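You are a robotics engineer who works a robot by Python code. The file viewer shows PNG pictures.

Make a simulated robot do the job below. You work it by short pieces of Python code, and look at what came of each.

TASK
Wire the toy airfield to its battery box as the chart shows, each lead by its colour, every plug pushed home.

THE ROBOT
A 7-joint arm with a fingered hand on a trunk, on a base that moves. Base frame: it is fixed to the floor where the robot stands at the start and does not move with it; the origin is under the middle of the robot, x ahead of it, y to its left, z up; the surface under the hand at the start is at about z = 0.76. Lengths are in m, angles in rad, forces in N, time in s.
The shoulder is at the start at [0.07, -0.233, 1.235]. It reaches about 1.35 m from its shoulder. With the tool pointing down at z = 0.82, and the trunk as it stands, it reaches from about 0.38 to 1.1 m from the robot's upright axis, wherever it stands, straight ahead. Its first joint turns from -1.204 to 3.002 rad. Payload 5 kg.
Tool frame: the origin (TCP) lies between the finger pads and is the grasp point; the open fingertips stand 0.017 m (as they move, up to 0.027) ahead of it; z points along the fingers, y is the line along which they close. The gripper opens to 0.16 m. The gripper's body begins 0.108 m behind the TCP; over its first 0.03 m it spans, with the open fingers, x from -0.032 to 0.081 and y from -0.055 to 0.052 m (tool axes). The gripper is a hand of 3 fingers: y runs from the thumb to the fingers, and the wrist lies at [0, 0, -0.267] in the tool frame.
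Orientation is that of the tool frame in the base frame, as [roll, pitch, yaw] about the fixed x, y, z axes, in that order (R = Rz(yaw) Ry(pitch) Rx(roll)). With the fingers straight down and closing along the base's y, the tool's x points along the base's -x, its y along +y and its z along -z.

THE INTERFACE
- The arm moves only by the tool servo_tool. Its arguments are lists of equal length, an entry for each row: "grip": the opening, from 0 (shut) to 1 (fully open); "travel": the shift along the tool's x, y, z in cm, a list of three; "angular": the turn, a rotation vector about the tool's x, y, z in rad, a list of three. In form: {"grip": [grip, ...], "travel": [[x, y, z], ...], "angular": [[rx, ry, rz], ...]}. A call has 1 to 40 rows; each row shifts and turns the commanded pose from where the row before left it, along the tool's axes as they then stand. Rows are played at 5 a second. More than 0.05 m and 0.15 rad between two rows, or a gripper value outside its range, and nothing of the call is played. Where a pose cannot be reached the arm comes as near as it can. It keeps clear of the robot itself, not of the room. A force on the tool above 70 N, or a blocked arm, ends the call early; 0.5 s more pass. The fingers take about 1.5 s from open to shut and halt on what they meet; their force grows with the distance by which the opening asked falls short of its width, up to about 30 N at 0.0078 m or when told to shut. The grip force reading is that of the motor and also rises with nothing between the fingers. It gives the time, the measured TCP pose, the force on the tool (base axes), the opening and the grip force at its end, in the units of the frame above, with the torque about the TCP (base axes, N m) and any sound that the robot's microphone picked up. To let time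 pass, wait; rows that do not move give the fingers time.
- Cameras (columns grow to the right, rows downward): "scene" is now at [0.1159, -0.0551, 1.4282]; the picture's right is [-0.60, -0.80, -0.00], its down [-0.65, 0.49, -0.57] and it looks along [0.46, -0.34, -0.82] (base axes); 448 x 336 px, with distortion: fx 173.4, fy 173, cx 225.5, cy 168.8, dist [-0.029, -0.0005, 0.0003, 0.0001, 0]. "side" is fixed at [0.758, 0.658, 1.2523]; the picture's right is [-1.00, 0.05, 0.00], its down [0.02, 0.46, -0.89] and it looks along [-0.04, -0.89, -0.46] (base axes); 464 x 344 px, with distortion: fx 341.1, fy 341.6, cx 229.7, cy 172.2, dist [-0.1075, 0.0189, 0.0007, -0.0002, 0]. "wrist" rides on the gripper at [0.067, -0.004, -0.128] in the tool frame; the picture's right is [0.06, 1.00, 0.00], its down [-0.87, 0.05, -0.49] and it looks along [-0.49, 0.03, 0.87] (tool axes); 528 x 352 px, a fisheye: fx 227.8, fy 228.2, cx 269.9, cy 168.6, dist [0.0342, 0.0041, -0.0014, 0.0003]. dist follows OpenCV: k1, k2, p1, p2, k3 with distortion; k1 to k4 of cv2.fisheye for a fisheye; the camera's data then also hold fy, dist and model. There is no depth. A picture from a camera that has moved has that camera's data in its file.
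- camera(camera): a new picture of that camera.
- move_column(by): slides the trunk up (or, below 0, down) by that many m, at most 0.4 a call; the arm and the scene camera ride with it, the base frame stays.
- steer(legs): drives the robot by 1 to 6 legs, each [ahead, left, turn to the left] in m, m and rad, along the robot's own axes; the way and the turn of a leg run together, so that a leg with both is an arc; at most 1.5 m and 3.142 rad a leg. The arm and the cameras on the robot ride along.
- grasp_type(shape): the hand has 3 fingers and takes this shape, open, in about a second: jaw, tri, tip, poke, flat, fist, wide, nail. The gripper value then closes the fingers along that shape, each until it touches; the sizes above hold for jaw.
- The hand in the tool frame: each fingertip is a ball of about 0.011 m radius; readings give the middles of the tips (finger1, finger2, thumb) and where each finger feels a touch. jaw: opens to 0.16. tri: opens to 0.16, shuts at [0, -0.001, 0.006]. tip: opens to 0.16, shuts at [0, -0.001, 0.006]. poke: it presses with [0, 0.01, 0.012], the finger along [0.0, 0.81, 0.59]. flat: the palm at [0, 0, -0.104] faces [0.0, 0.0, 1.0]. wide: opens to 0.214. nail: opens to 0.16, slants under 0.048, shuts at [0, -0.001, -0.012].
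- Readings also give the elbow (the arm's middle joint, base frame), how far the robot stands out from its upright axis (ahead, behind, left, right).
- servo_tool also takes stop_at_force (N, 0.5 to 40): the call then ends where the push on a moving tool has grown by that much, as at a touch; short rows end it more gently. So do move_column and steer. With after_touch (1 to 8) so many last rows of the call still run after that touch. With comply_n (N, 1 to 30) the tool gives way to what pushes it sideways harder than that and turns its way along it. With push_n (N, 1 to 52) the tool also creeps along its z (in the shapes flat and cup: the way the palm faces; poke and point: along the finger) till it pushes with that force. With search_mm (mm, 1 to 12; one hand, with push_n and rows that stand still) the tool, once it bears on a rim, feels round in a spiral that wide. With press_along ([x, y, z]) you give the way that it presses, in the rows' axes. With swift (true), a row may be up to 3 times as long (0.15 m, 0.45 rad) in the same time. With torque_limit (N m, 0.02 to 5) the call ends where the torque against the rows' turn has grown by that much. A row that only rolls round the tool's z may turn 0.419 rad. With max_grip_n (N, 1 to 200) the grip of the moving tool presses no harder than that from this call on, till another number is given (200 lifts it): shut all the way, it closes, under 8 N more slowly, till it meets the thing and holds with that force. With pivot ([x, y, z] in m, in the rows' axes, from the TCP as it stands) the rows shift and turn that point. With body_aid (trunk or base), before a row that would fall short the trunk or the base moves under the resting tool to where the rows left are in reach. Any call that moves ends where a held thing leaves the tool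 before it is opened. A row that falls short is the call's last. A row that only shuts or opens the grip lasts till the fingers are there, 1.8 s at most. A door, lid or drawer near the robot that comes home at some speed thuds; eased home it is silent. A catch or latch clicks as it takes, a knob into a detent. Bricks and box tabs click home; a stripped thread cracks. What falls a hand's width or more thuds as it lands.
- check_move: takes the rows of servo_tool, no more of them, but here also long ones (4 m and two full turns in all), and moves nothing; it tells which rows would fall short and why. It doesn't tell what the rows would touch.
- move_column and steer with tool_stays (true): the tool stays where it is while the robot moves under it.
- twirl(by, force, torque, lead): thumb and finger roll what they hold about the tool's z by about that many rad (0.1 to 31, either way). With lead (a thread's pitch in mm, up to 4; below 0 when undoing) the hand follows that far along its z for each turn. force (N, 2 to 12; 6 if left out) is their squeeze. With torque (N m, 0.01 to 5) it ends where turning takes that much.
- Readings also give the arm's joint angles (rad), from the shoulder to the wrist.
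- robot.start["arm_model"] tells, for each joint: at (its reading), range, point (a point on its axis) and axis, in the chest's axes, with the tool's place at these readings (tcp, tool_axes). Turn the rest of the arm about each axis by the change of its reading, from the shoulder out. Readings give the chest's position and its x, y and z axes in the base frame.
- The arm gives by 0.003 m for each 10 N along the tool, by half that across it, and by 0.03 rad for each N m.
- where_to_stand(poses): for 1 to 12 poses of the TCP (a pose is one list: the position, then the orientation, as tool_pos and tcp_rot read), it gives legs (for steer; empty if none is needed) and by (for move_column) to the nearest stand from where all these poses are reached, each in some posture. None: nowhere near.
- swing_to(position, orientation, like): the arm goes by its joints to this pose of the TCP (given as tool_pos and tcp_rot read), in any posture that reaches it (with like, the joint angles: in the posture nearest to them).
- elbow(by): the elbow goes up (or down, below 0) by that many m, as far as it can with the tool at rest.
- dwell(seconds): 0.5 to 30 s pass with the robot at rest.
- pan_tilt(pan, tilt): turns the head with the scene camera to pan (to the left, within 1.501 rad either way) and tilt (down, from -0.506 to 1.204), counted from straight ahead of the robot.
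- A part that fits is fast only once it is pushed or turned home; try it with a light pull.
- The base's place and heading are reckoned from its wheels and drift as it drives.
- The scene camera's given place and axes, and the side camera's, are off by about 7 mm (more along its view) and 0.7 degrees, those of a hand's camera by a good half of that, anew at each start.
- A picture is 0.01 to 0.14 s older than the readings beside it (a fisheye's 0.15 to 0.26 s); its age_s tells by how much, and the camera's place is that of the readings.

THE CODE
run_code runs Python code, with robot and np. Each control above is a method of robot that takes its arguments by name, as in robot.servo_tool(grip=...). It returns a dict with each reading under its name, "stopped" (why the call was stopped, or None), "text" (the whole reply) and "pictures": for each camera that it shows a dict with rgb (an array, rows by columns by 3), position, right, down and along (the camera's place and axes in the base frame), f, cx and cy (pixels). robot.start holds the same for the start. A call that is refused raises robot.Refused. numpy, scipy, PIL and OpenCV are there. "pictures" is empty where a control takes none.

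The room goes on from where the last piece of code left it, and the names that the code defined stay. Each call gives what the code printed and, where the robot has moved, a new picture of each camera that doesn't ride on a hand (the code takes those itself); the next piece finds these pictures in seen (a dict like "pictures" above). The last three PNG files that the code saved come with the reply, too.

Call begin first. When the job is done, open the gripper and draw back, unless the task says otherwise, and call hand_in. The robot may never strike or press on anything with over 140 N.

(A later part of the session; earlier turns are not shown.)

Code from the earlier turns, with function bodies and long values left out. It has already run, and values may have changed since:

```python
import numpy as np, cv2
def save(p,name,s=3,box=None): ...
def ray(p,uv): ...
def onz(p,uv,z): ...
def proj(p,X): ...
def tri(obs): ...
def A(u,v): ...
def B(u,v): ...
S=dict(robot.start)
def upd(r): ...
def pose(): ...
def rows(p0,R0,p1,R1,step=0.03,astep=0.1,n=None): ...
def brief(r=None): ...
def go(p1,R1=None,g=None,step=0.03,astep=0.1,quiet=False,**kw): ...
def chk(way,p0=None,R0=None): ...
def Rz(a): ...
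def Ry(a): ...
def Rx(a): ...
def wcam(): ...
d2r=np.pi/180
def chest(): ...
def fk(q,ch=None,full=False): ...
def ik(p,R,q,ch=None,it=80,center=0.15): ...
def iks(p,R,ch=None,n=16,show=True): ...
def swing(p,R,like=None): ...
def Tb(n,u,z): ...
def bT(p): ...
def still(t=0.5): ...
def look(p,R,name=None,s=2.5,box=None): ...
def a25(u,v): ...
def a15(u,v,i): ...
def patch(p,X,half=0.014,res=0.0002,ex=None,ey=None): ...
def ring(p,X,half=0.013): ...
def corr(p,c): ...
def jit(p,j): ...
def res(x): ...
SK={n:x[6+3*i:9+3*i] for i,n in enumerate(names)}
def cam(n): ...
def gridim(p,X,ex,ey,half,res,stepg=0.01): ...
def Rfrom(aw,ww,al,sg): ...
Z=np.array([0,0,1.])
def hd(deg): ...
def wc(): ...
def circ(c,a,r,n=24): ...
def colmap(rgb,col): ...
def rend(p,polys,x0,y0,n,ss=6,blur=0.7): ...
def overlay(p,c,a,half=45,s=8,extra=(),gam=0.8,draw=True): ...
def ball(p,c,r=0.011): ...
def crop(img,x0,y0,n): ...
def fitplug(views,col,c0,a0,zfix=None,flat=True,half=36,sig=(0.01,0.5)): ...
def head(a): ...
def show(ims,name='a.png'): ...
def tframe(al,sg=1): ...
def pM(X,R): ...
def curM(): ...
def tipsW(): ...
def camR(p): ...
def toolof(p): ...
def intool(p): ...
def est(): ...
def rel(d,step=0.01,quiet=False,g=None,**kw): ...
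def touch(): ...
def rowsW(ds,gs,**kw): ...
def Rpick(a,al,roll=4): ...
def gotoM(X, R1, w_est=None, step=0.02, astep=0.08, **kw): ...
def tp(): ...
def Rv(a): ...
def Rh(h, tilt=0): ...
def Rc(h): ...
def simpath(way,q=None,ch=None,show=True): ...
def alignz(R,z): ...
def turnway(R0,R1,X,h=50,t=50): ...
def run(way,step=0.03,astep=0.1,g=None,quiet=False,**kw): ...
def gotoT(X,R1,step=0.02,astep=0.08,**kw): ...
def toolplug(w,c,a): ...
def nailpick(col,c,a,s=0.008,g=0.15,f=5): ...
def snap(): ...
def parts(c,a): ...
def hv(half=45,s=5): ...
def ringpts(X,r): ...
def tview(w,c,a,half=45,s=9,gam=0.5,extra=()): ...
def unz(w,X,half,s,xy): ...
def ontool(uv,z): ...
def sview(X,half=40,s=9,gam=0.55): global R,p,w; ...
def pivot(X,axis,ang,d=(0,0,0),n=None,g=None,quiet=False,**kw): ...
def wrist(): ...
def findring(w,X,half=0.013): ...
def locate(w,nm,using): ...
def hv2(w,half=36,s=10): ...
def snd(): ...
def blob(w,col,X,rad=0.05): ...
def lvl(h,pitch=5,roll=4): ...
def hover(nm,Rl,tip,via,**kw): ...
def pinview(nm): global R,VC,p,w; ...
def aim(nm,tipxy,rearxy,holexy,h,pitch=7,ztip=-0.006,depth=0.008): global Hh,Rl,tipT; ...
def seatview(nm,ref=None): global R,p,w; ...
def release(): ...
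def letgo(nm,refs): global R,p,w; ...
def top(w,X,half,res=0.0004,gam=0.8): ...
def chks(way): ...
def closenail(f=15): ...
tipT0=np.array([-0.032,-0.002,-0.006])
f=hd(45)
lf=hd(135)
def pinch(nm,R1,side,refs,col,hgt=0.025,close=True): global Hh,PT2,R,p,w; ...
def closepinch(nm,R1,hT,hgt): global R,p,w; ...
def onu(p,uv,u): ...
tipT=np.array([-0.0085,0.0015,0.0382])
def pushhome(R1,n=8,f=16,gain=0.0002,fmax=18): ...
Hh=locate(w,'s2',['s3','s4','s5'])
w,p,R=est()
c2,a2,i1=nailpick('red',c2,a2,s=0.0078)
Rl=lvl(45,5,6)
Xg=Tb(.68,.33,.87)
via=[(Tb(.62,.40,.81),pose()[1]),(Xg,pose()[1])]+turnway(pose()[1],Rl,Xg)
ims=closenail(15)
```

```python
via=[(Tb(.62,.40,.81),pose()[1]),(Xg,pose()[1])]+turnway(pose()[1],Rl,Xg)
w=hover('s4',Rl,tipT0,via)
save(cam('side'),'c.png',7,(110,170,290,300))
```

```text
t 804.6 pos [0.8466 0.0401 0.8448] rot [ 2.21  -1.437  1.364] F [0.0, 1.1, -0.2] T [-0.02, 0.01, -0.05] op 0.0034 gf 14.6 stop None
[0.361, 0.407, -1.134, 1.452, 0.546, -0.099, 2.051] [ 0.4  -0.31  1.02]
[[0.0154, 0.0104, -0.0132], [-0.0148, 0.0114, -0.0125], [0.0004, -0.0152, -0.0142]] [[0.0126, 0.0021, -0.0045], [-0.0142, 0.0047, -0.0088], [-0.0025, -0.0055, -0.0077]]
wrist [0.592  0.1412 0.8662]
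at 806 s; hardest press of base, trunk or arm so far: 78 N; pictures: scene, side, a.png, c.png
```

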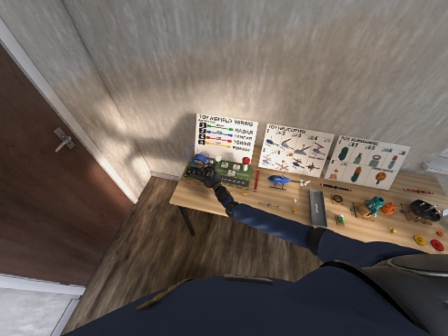

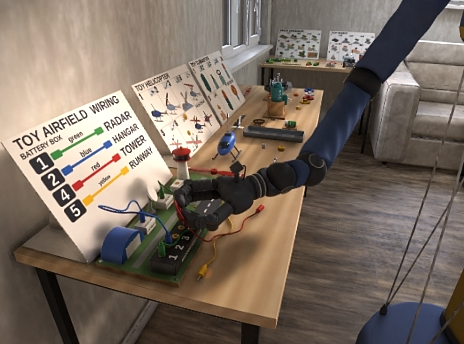

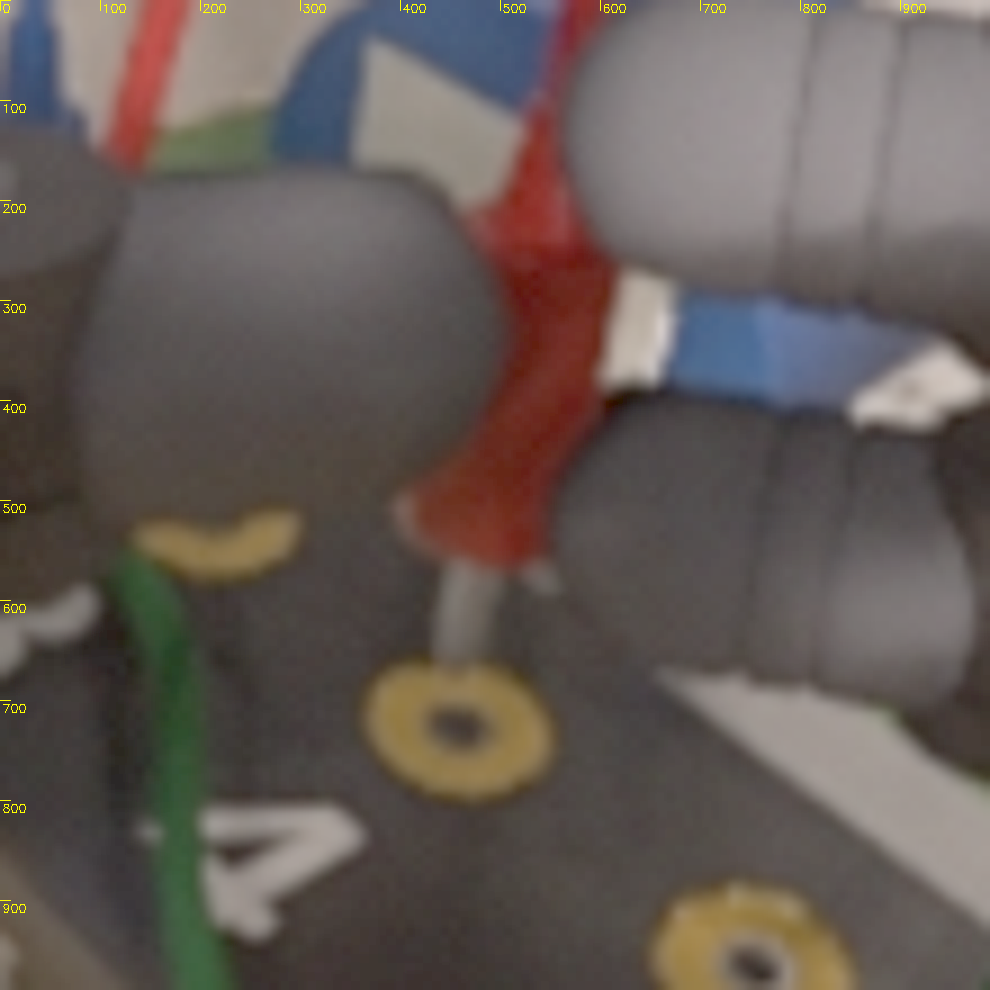

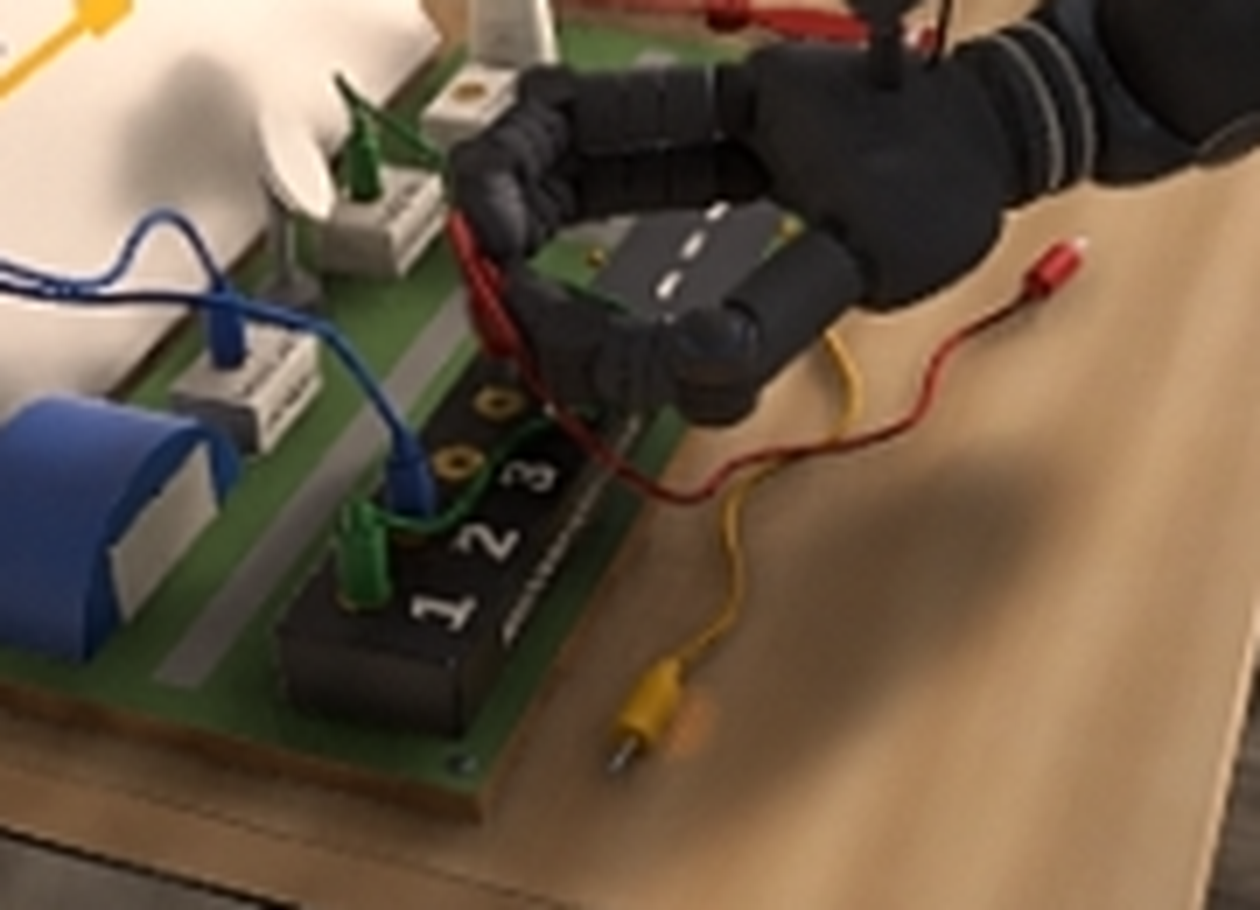

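```python
def aim(nm,tipxy,rearxy,holexy,h,pitch=6.5,ztip=-0.0063,depth=0.008):
    global tipT,Hh,Rl,w,p,R
    tipT=ontool(unz(w,VC,55,9,tipxy),ztip);rear=ontool(unz(w,VC,55,9,rearxy),ztip+0.002)
    a=tipT-rear;a/=np.linalg.norm(a);roll=np.degrees(np.arctan2(-a[1],-a[0]))
    Hh=onz(w,unz(w,VC,55,9,holexy),SK[nm][2]);print('tip',tipT,'roll',roll,'hole off',bT(Hh-SK[nm])*1000)
    Rl=lvl(h,pitch,roll);pw,Rw=toolof(w);p0,R0=pose()
    X=Hh+0.005*Z-Rl@tipT
    assert (X-0.267*Rl[:,2])[2]-0.005-depth>0.849
    go(p0+(X-pw),(Rl@Rw.T)@R0,step=0.005,astep=0.06,quiet=True);still()
    w,p,R=est();pw,Rw=toolof(w);H2,s=findring(w,Hh);e=pw+Rw@tipT-H2;print('ring',bT(H2-Hh)*1000,s,'tip-hole f,lf,z',e@hd(h)*1000,e@hd(h+90)*1000,e[2]*1000)
    c=np.zeros(3)
    if s>0.65: Hh=H2;c=-e;c[2]=0;c=np.clip(c,-0.003,0.003)
    rowsW([c-0.001*Z]+[-0.0012*Z]*int(round((0.004+depth)/0.0012)),[0]*(1+int(round((0.004+depth)/0.0012))),stop_at_force=3.5);tp();print('wrist',bT(wrist()))
    return seatview(nm)
aim('s4',(458,670),(533,268),(458,728),45)
```

```text
tip [-0.0338 -0.0034 -0.0063] roll 6.0896820693567 hole off [-0.887 -0.688  0.   ]
ring [ 0.6 -0.8  0. ] 0.83469623 tip-hole f,lf,z -0.25728274285424213 0.07184713142435813 5.2116545856474294
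t 813.0 pos [0.8498 0.0404 0.831 ] rot [ 2.379 -1.411  1.204] F [0.6, -0.9, 1.1] T [-0.03, 0.0, 0.0] op 0.0036 gf 15.3 stop stopped in row 11: the force on the tool changed by as much as was asked; the commanded pose now lies on the row's line, as far along as the tool got
[[0.015, 0.0097, -0.0122], [-0.0146, 0.0121, -0.012], [-0.0004, -0.0142, -0.0136]] [[0.0125, 0.0035, -0.0042], [-0.0144, 0.0043, -0.0077], [-0.0022, -0.0056, -0.0067]]
wrist [0.5969 0.1413 0.8617]
tip-hole mm [ 0.3514  2.8661 -3.1549]
at 813 s; hardest press of base, trunk or arm so far: 78 N; pictures: scene, side, a.png
```

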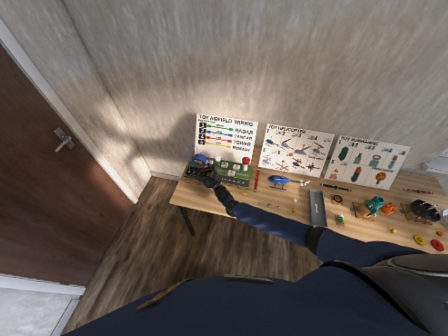

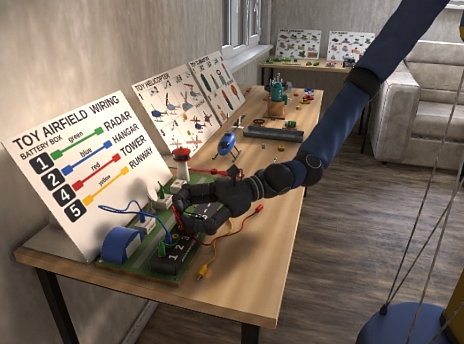

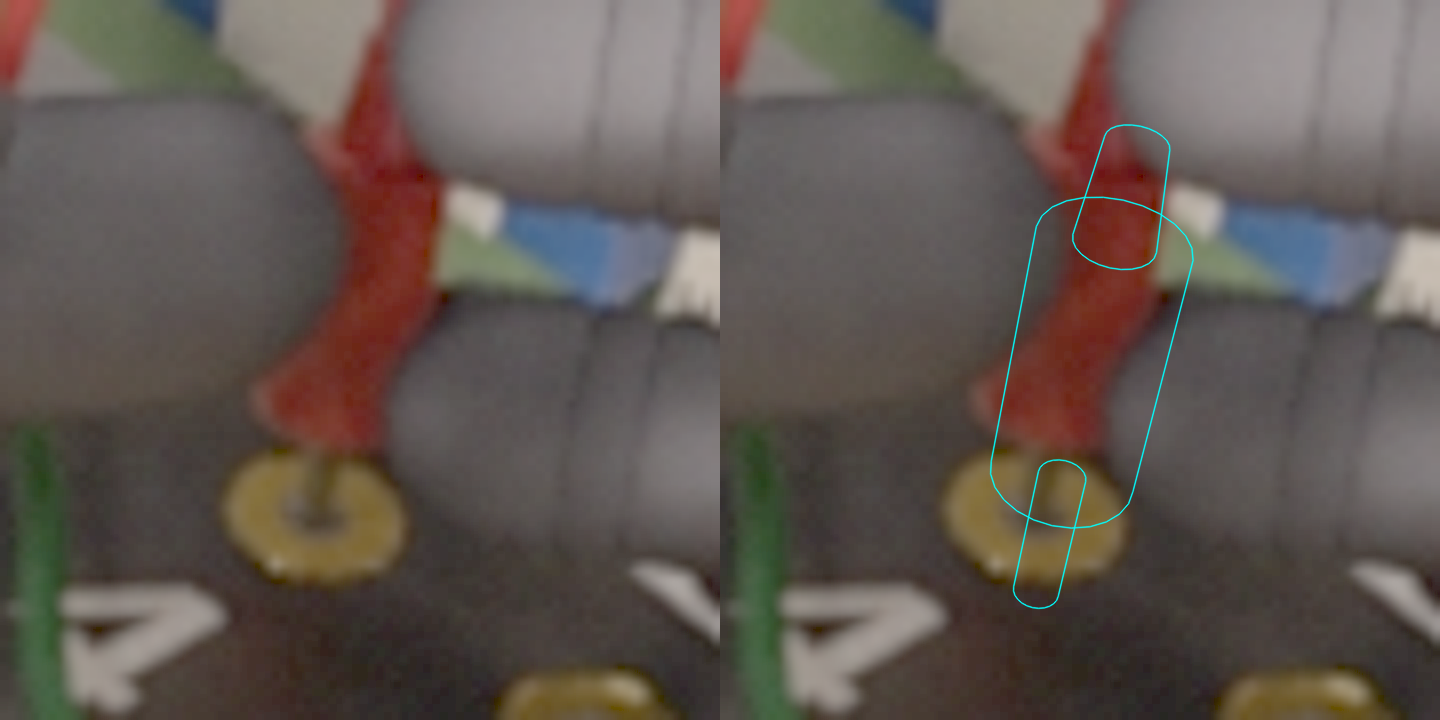

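```python
pivot(Hh-0.002*Z,lf,-1.0*d2r,d=-0.001*Z-0.0007*f,n=2)
rowsW([-0.001*Z-0.0005*f]*3+[[0,0,0]]*2,[0]*5);tp();F=np.array(S['mean force']);print(F@f,F@lf,F[2],bT(wrist()))
seatview('s4')
```

```text
t 813.7 pos [0.8512 0.0417 0.8312] rot [ 2.334 -1.422  1.248] F [1.5, 0.0, 2.9] T [-0.02, 0.0, -0.02] op 0.0031 gf 15.4 stop None
t 814.8 pos [0.8488 0.0406 0.83  ] rot [ 2.333 -1.424  1.249] F [1.2, 1.0, 6.1] T [-0.01, 0.0, -0.01] op 0.0031 gf 14.9 stop None
[[0.015, 0.0096, -0.0131], [-0.0146, 0.0121, -0.012], [-0.0004, -0.0142, -0.0136]] [[0.0121, 0.0038, -0.0051], [-0.0131, 0.0038, -0.0068], [-0.0038, -0.0062, -0.0054]]
1.4771840812068182 -0.35780887388264715 6.26 [0.5956 0.1409 0.857 ]
tip-hole mm [-0.7837  0.9669 -4.3252]
at 815 s; hardest press of base, trunk or arm so far: 78 N; pictures: scene, side, a.png
```

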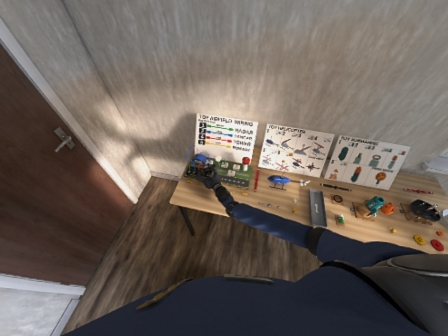

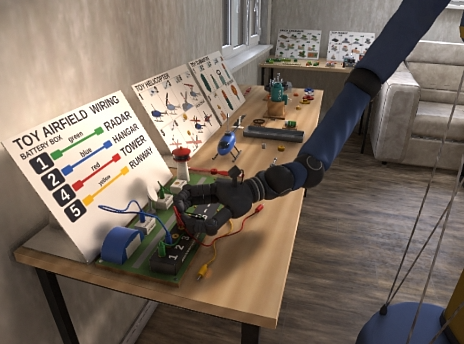

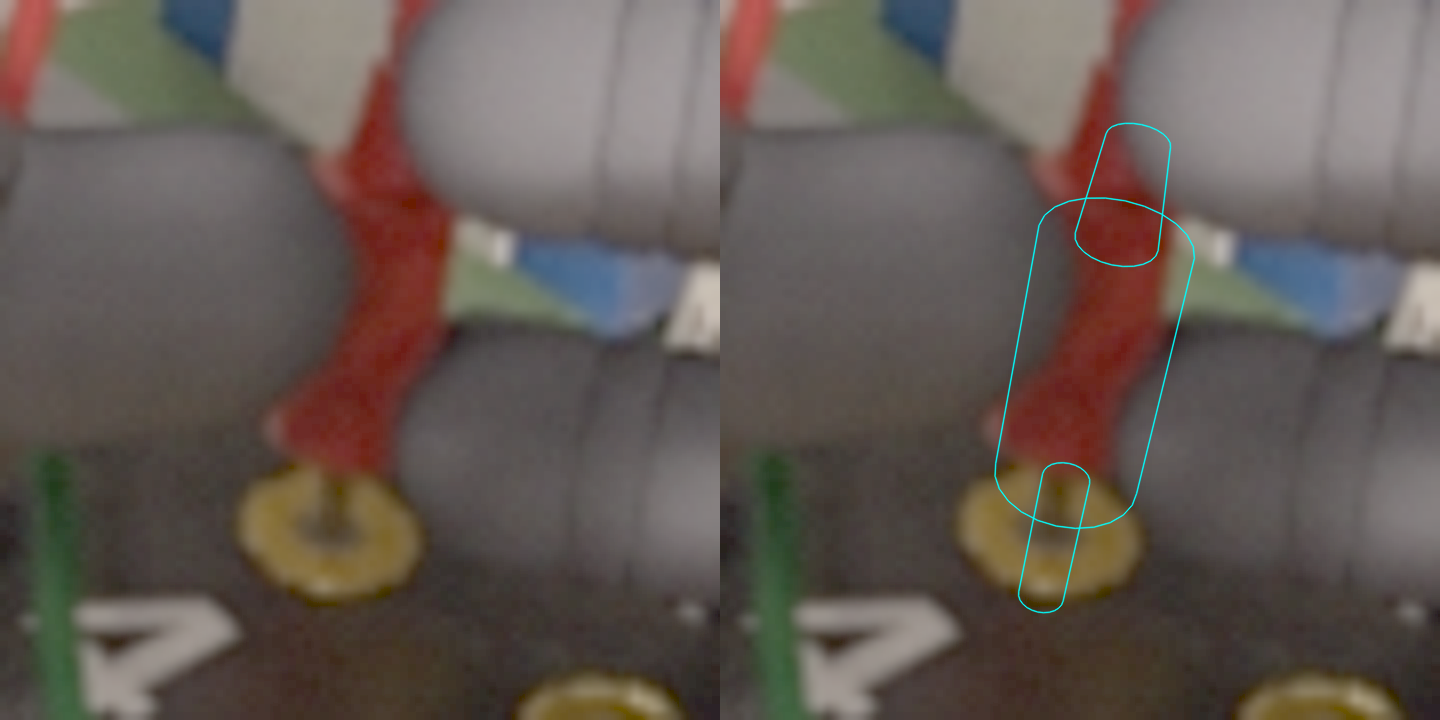

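```python
for k in range(2):
    rowsW([-0.0008*f-0.0006*Z-0.0002*lf]+[[0,0,0]]*2,[0]*3);F=np.array(S['mean force']);print(F@f,F@lf,F[2])
tp();print(bT(wrist()))
seatview('s4')
```

```text
t 815.7 pos [0.8491 0.0424 0.8283] rot [ 2.339 -1.425  1.244] F [1.3, 1.5, 5.4] T [0.02, -0.03, -0.03] op 0.003 gf 14.8 stop None
1.322818922421824 0.7072129088773503 5.95
t 816.4 pos [0.8469 0.04   0.828 ] rot [ 2.337 -1.426  1.245] F [1.8, 0.8, 3.9] T [0.03, -0.02, 0.01] op 0.0024 gf 15.1 stop None
1.5999636430954887 1.2069036170186127 3.61
[[0.015, 0.0096, -0.0131], [-0.0151, 0.0115, -0.0106], [-0.0002, -0.0138, -0.013]] [[0.0105, 0.0031, -0.0052], [-0.0123, 0.0049, -0.0049], [-0.0031, -0.0066, -0.0057]]
[0.5941 0.1396 0.8547]
tip-hole mm [-1.9456  0.1863 -8.0326]
at 816 s; hardest press of base, trunk or arm so far: 78 N; pictures: scene, side, a.png
```

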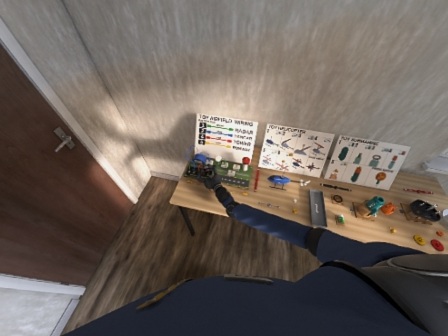

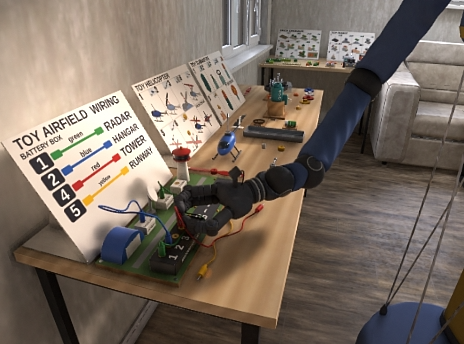

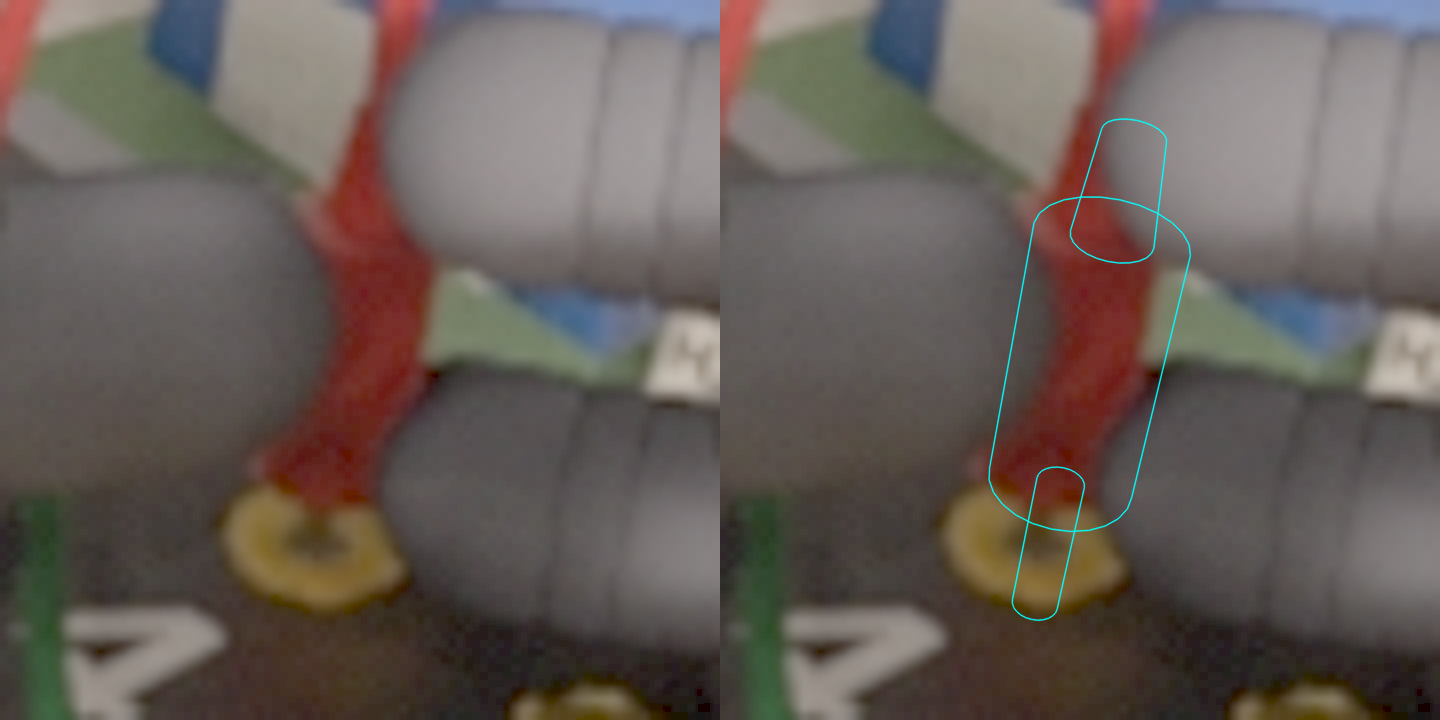

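```python
release();seatview('s4')
save(cam('side'),'c.png',7,(110,170,290,300));save(cam('wrist'),'b.png',2)
```

```text
t 820.0 pos [0.8467 0.0397 0.8288] rot [ 2.345 -1.422  1.238] F [0.0, -0.5, 0.0] T [0.01, -0.05, 0.02] op 0.0258 gf 0.1 stop None
[[0.0144, 0.0244, -0.0114], [-0.0145, 0.0245, -0.0121], [0.0002, -0.0252, -0.0128]] no touch
tip-hole mm [-3.2653 -1.6341 -6.3576]
at 822 s; hardest press of base, trunk or arm so far: 78 N; pictures: scene, side, a.png, c.png, b.png
```

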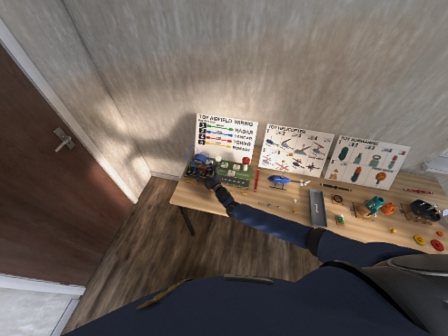

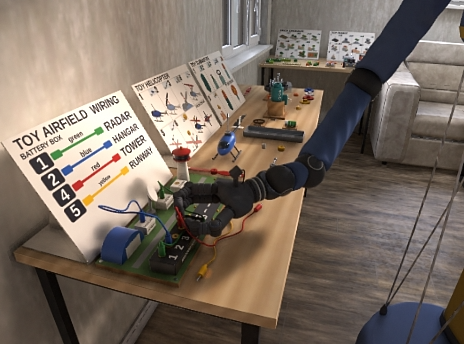

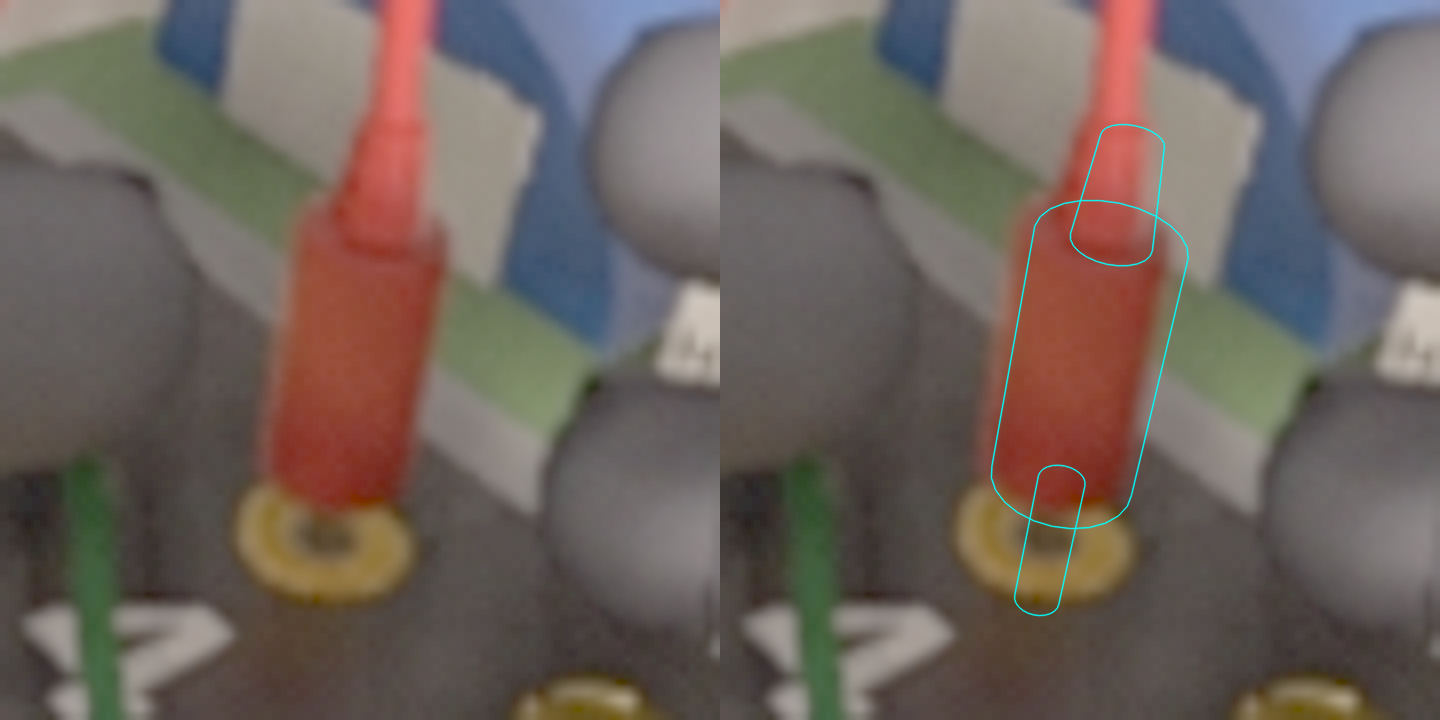

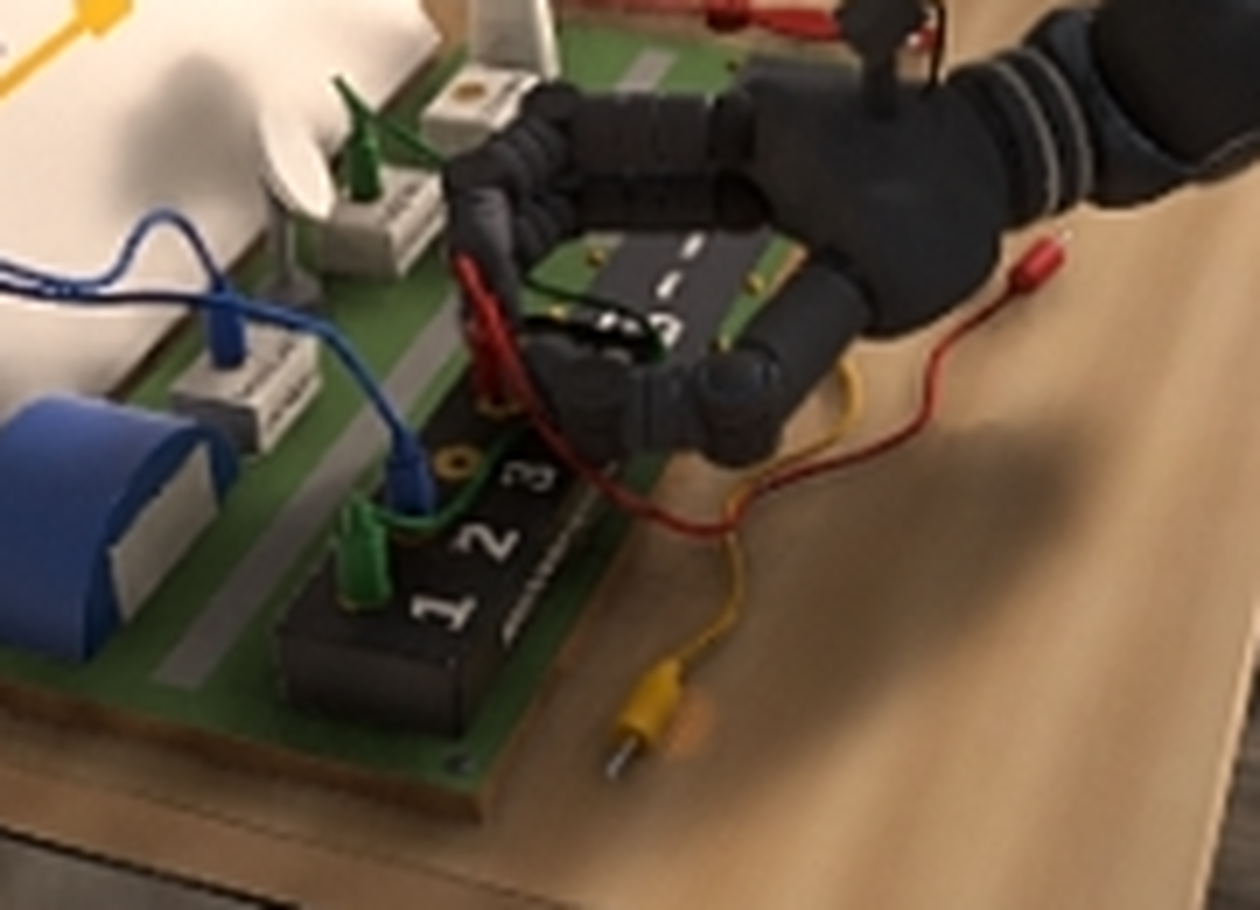

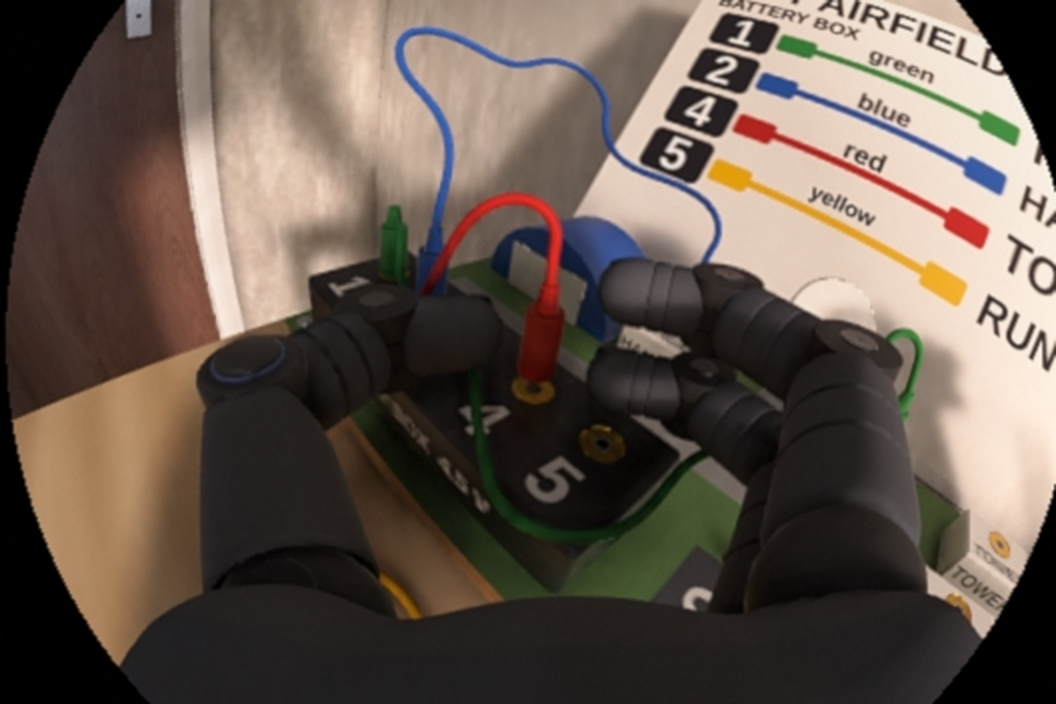

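```python
p0=pose()[0]
go(p0-0.02*f+0.012*Z,quiet=True);go(p0-0.04*f+0.07*Z,quiet=True)
R1=Rc(-90)
way=[(Tb(.71,.30,.92),pose()[1])]+turnway(pose()[1],R1,Tb(.71,.31,.93))
ck=chks(way+[(SK['s4']+0.03*Z,R1),(SK['tower']+0.02*Z,R1)]);print(ck);assert 'every row' in ck[1]
run(way)
upd(robot.grasp_type(shape='tip'))
rowsW([[0,0,0]]*6,[0.22]*6);tp()
hT=pinch('s4',R1,-1,['s3','s5'],'red',0.026,close=False)
save(cam('side'),'b.png',7,(130,170,290,300));save(w,'c.png',2)
```

```text
(28, 'every row is in reach')
t 838.8 pos [0.7701 0.0466 0.9315] rot [ 3.141  0.003 -1.913] F [-0.4, -0.7, 0.1] T [0.0, -0.01, -0.01] op 0.0263 gf 0.2 stop None
[1.415, 0.241, -1.794, 1.468, -1.295, -0.127, 0.0] [ 0.69 -0.1   1.41]
t 843.6 pos [0.7702 0.0467 0.9312] rot [ 3.141  0.003 -1.913] F [0.0, 0.0, 0.0] T [-0.03, -0.04, -0.01] op 0.0361 gf 0.1 stop None
[[0.0146, 0.0283, 0.0057], [-0.0145, 0.0277, 0.006], [0.0001, -0.029, 0.0042]] no touch
offset mm [-0.6  0.2  0. ] 1
offset mm [-0.2  2.2  0. ] 1
[[0.0147, 0.0229, 0.0064], [-0.0147, 0.0231, 0.0061], [0.0003, -0.0251, 0.0057]] no touch
offset mm [-1.2  1.4  0. ] 1
axis in tool [-0.0074  0.001   0.0064]
at 850 s; hardest press of base, trunk or arm so far: 78 N; pictures: scene, side, a.png, b.png, c.png
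```

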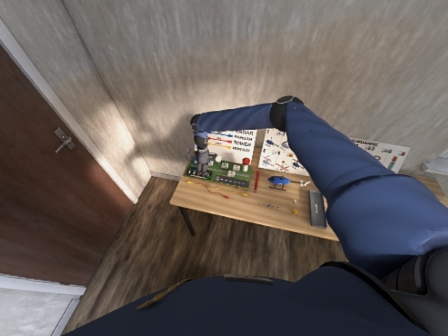

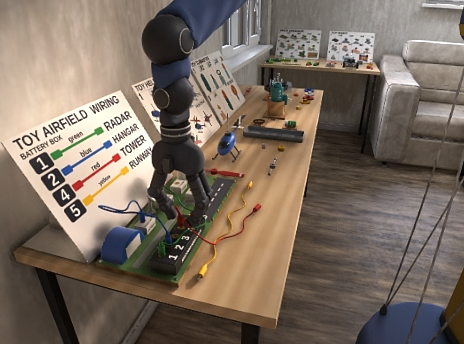

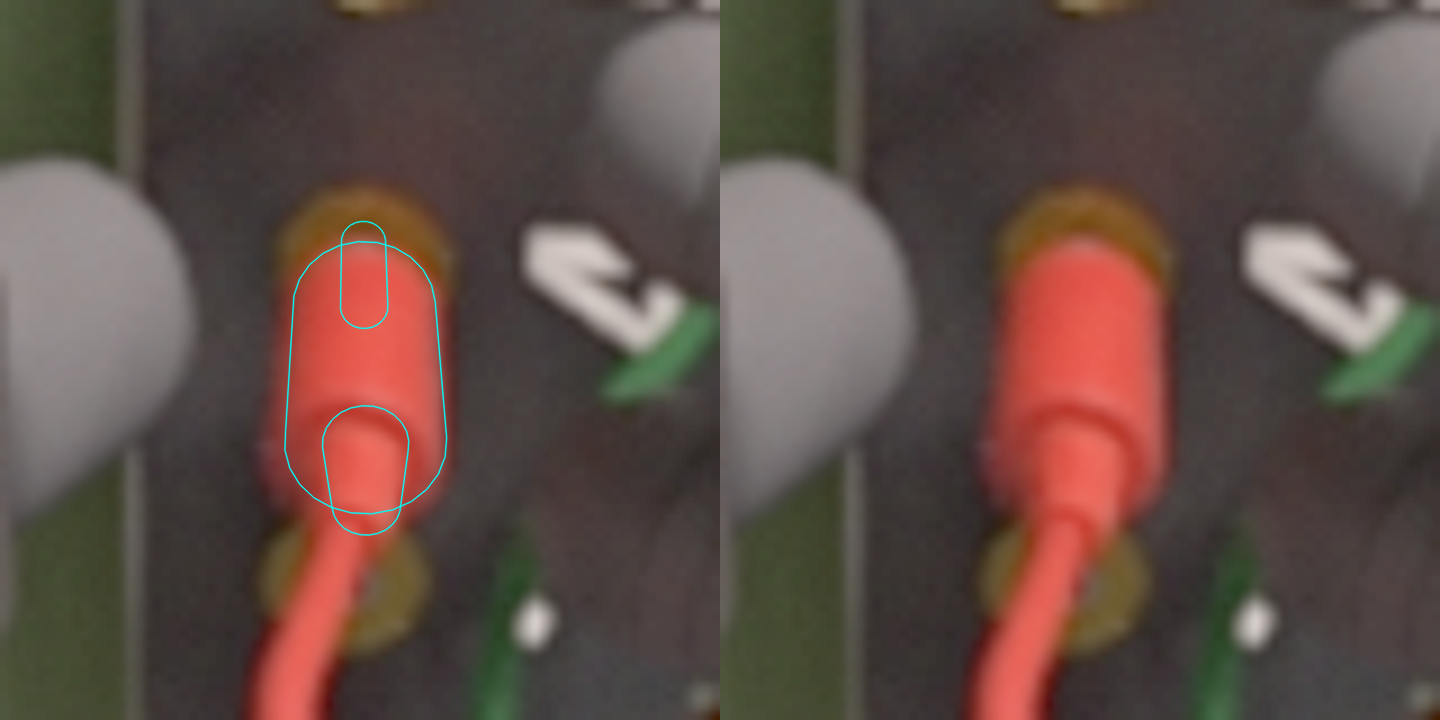

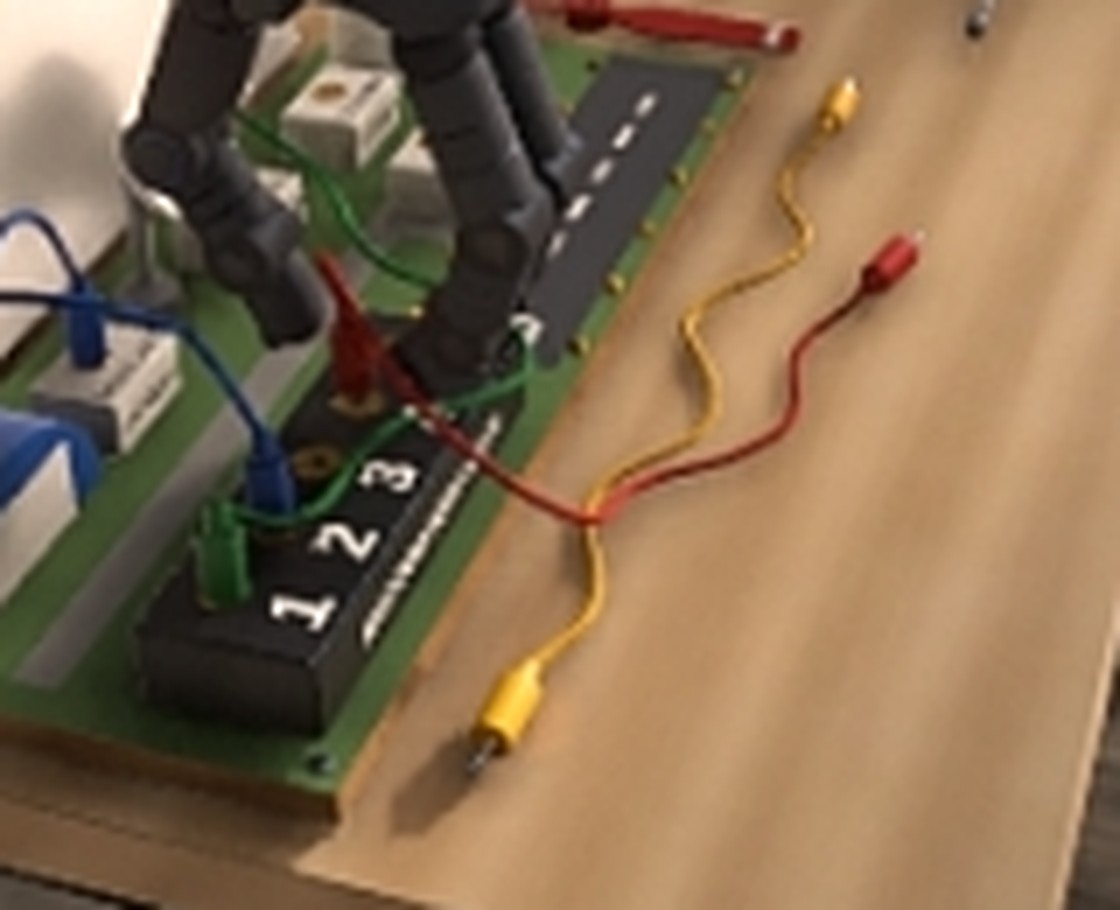

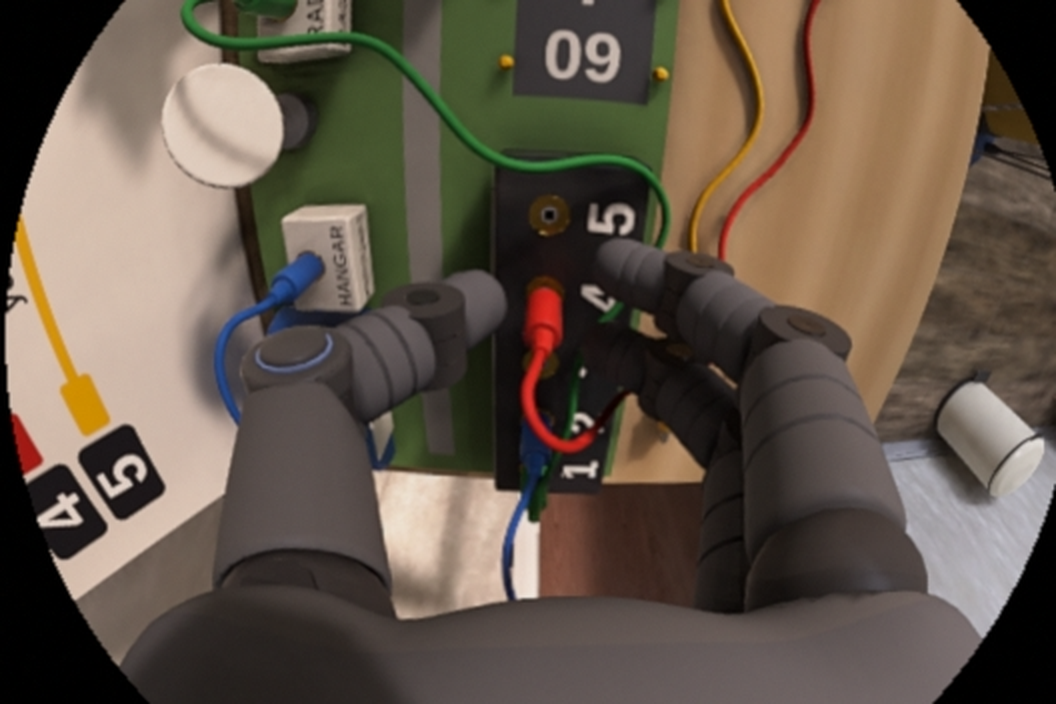

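```python
hT[0]-=0.0006
i1=closepinch('s4',R1,hT,0.026)
rowsW([R1@np.array([0,-0.0004,0])]*3+[[0,0,0]]*3,[0]*6,max_grip_n=12);tp();print(R1.T@np.array(S['mean force']))
w,p,R=est();Hh=locate(w,'s4',['s3','s5']);tipT=toolplug(w,Hh-0.007*Z,-Z)[0];print('tip in tool',tipT)
i1=hv2(w)
rel(0.012*Z,step=0.002,stop_at_force=5);tp();still()
w,p,R=est();i2=hv2(w)
show([i1,i2]);save(cam('side'),'b.png',7,(130,170,290,300))
```

```text
t 852.8 pos [0.8389 0.0294 0.8335] rot [-3.138 -0.001 -1.915] F [-0.1, -0.2, 0.1] T [0.02, -0.02, -0.02] op 0.0071 gf 1.4 stop None
[[0.0149, 0.0128, 0.0054], [-0.0145, 0.0152, 0.0062], [-0.0001, -0.014, 0.0035]] [None, [-0.0111, 0.008, 0.0061], [-0.006, -0.0053, 0.0052]]
[-0.041   0.0043 -0.09  ]
axis in tool [-0.0073  0.0009  0.0065]
t 854.4 pos [0.8395 0.0296 0.8328] rot [-3.138 -0.001 -1.915] F [-0.8, 0.1, 0.4] T [0.0, 0.02, 0.0] op 0.0045 gf 12.4 stop None
[[0.0149, 0.0044, 0.0024], [-0.0145, 0.0152, 0.0062], [-0.0001, -0.0113, 0.0043]] [None, [-0.0108, 0.0082, 0.006], [-0.0049, -0.0034, 0.0038]]
[0.2683 0.2109 0.18  ]
offset mm [-0.4  0.8  0. ] 1
tip in tool [-0.0072  0.0023  0.0386]
t 856.3 pos [0.8389 0.0295 0.846 ] rot [-3.138 -0.001 -1.915] F [-0.2, -0.7, -0.6] T [-0.03, 0.0, 0.03] op 0.0031 gf 12.2 stop None
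[[0.0149, 0.0044, 0.0024], [-0.0139, 0.0156, 0.0064], [-0.0001, -0.0113, 0.0043]] [None, [-0.0118, 0.0078, 0.0062], [-0.0054, -0.003, 0.0051]]
at 857 s; hardest press of base, trunk or arm so far: 78 N; pictures: scene, side, a.png, b.png
```

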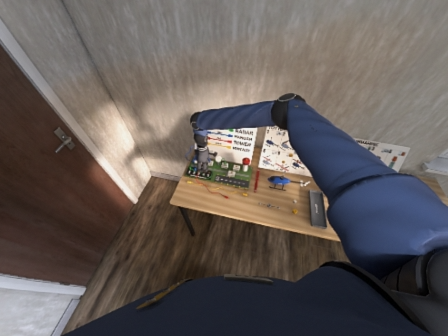

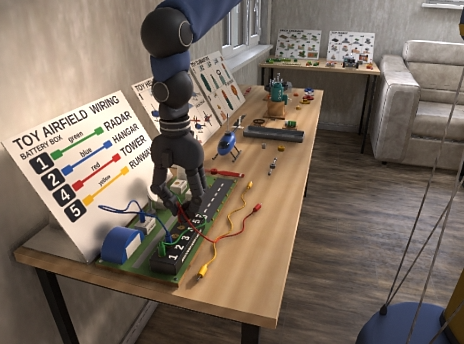

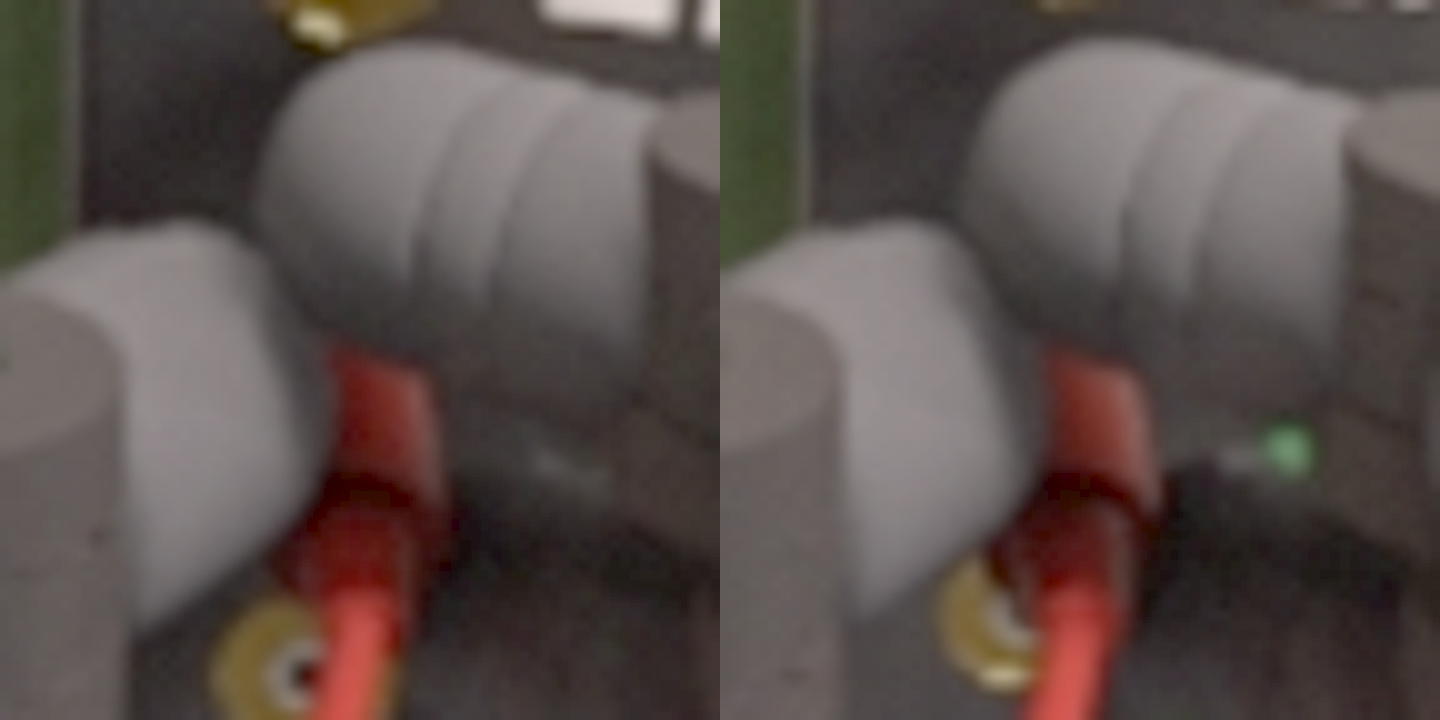

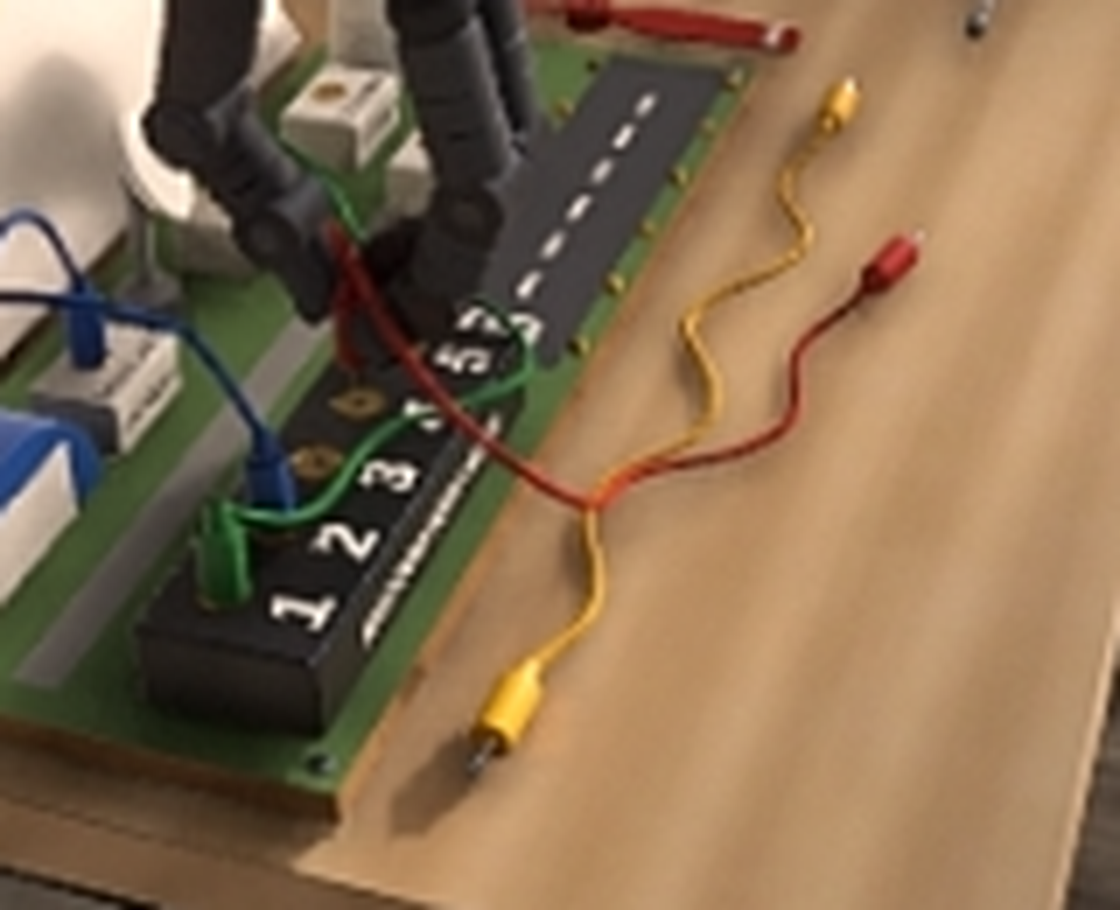

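```python
tipT=np.array([-0.0078,0.0018,0.0386])
way=[(Tb(.777,.322,.838)-R1@tipT,R1),(Tb(.775,.17,.838)-R1@tipT,R1),(Tb(.85,.14,.82)-R1@tipT,R1),(SK['tower']-0.012*hd(0)+0.012*hd(90)+0.015*Z-R1@tipT,R1)]
print(chks(way))
run(way,step=0.014);still();tp()
w,p,R=est();save(w,'b.png',2)
X,s=findring(w,SK['tower']);Xr,sr=findring(w,SK['runway']);print(bT(X-SK['tower'])*1000,s,bT(Xr-SK['runway'])*1000,sr)
show([hv2(w)]);save(cam('side'),'c.png',8,(130,135,290,260))
```

```text
(5, 'every row is in reach')
t 861.6 pos [ 0.8672 -0.175   0.8455] rot [ 3.139  0.001 -1.921] F [-0.2, -0.3, -0.4] T [-0.02, -0.04, -0.04] op 0.0025 gf 11.8 stop None
[1.401, 0.426, -1.951, 1.248, -1.096, -0.012, -0.368] [ 0.7  -0.21  1.4 ]
[[0.0144, 0.0044, 0.0035], [-0.0149, 0.0145, 0.0059], [-0.0006, -0.0117, 0.0042]] [None, [-0.0112, 0.0074, 0.0066], [-0.0051, -0.0034, 0.0047]]
[-0.2 -0.2  0. ] 0.90112275 [-4. -0.  0.] 0.064494275
at 862 s; hardest press of base, trunk or arm so far: 78 N; pictures: scene, side, b.png, a.png, c.png
```

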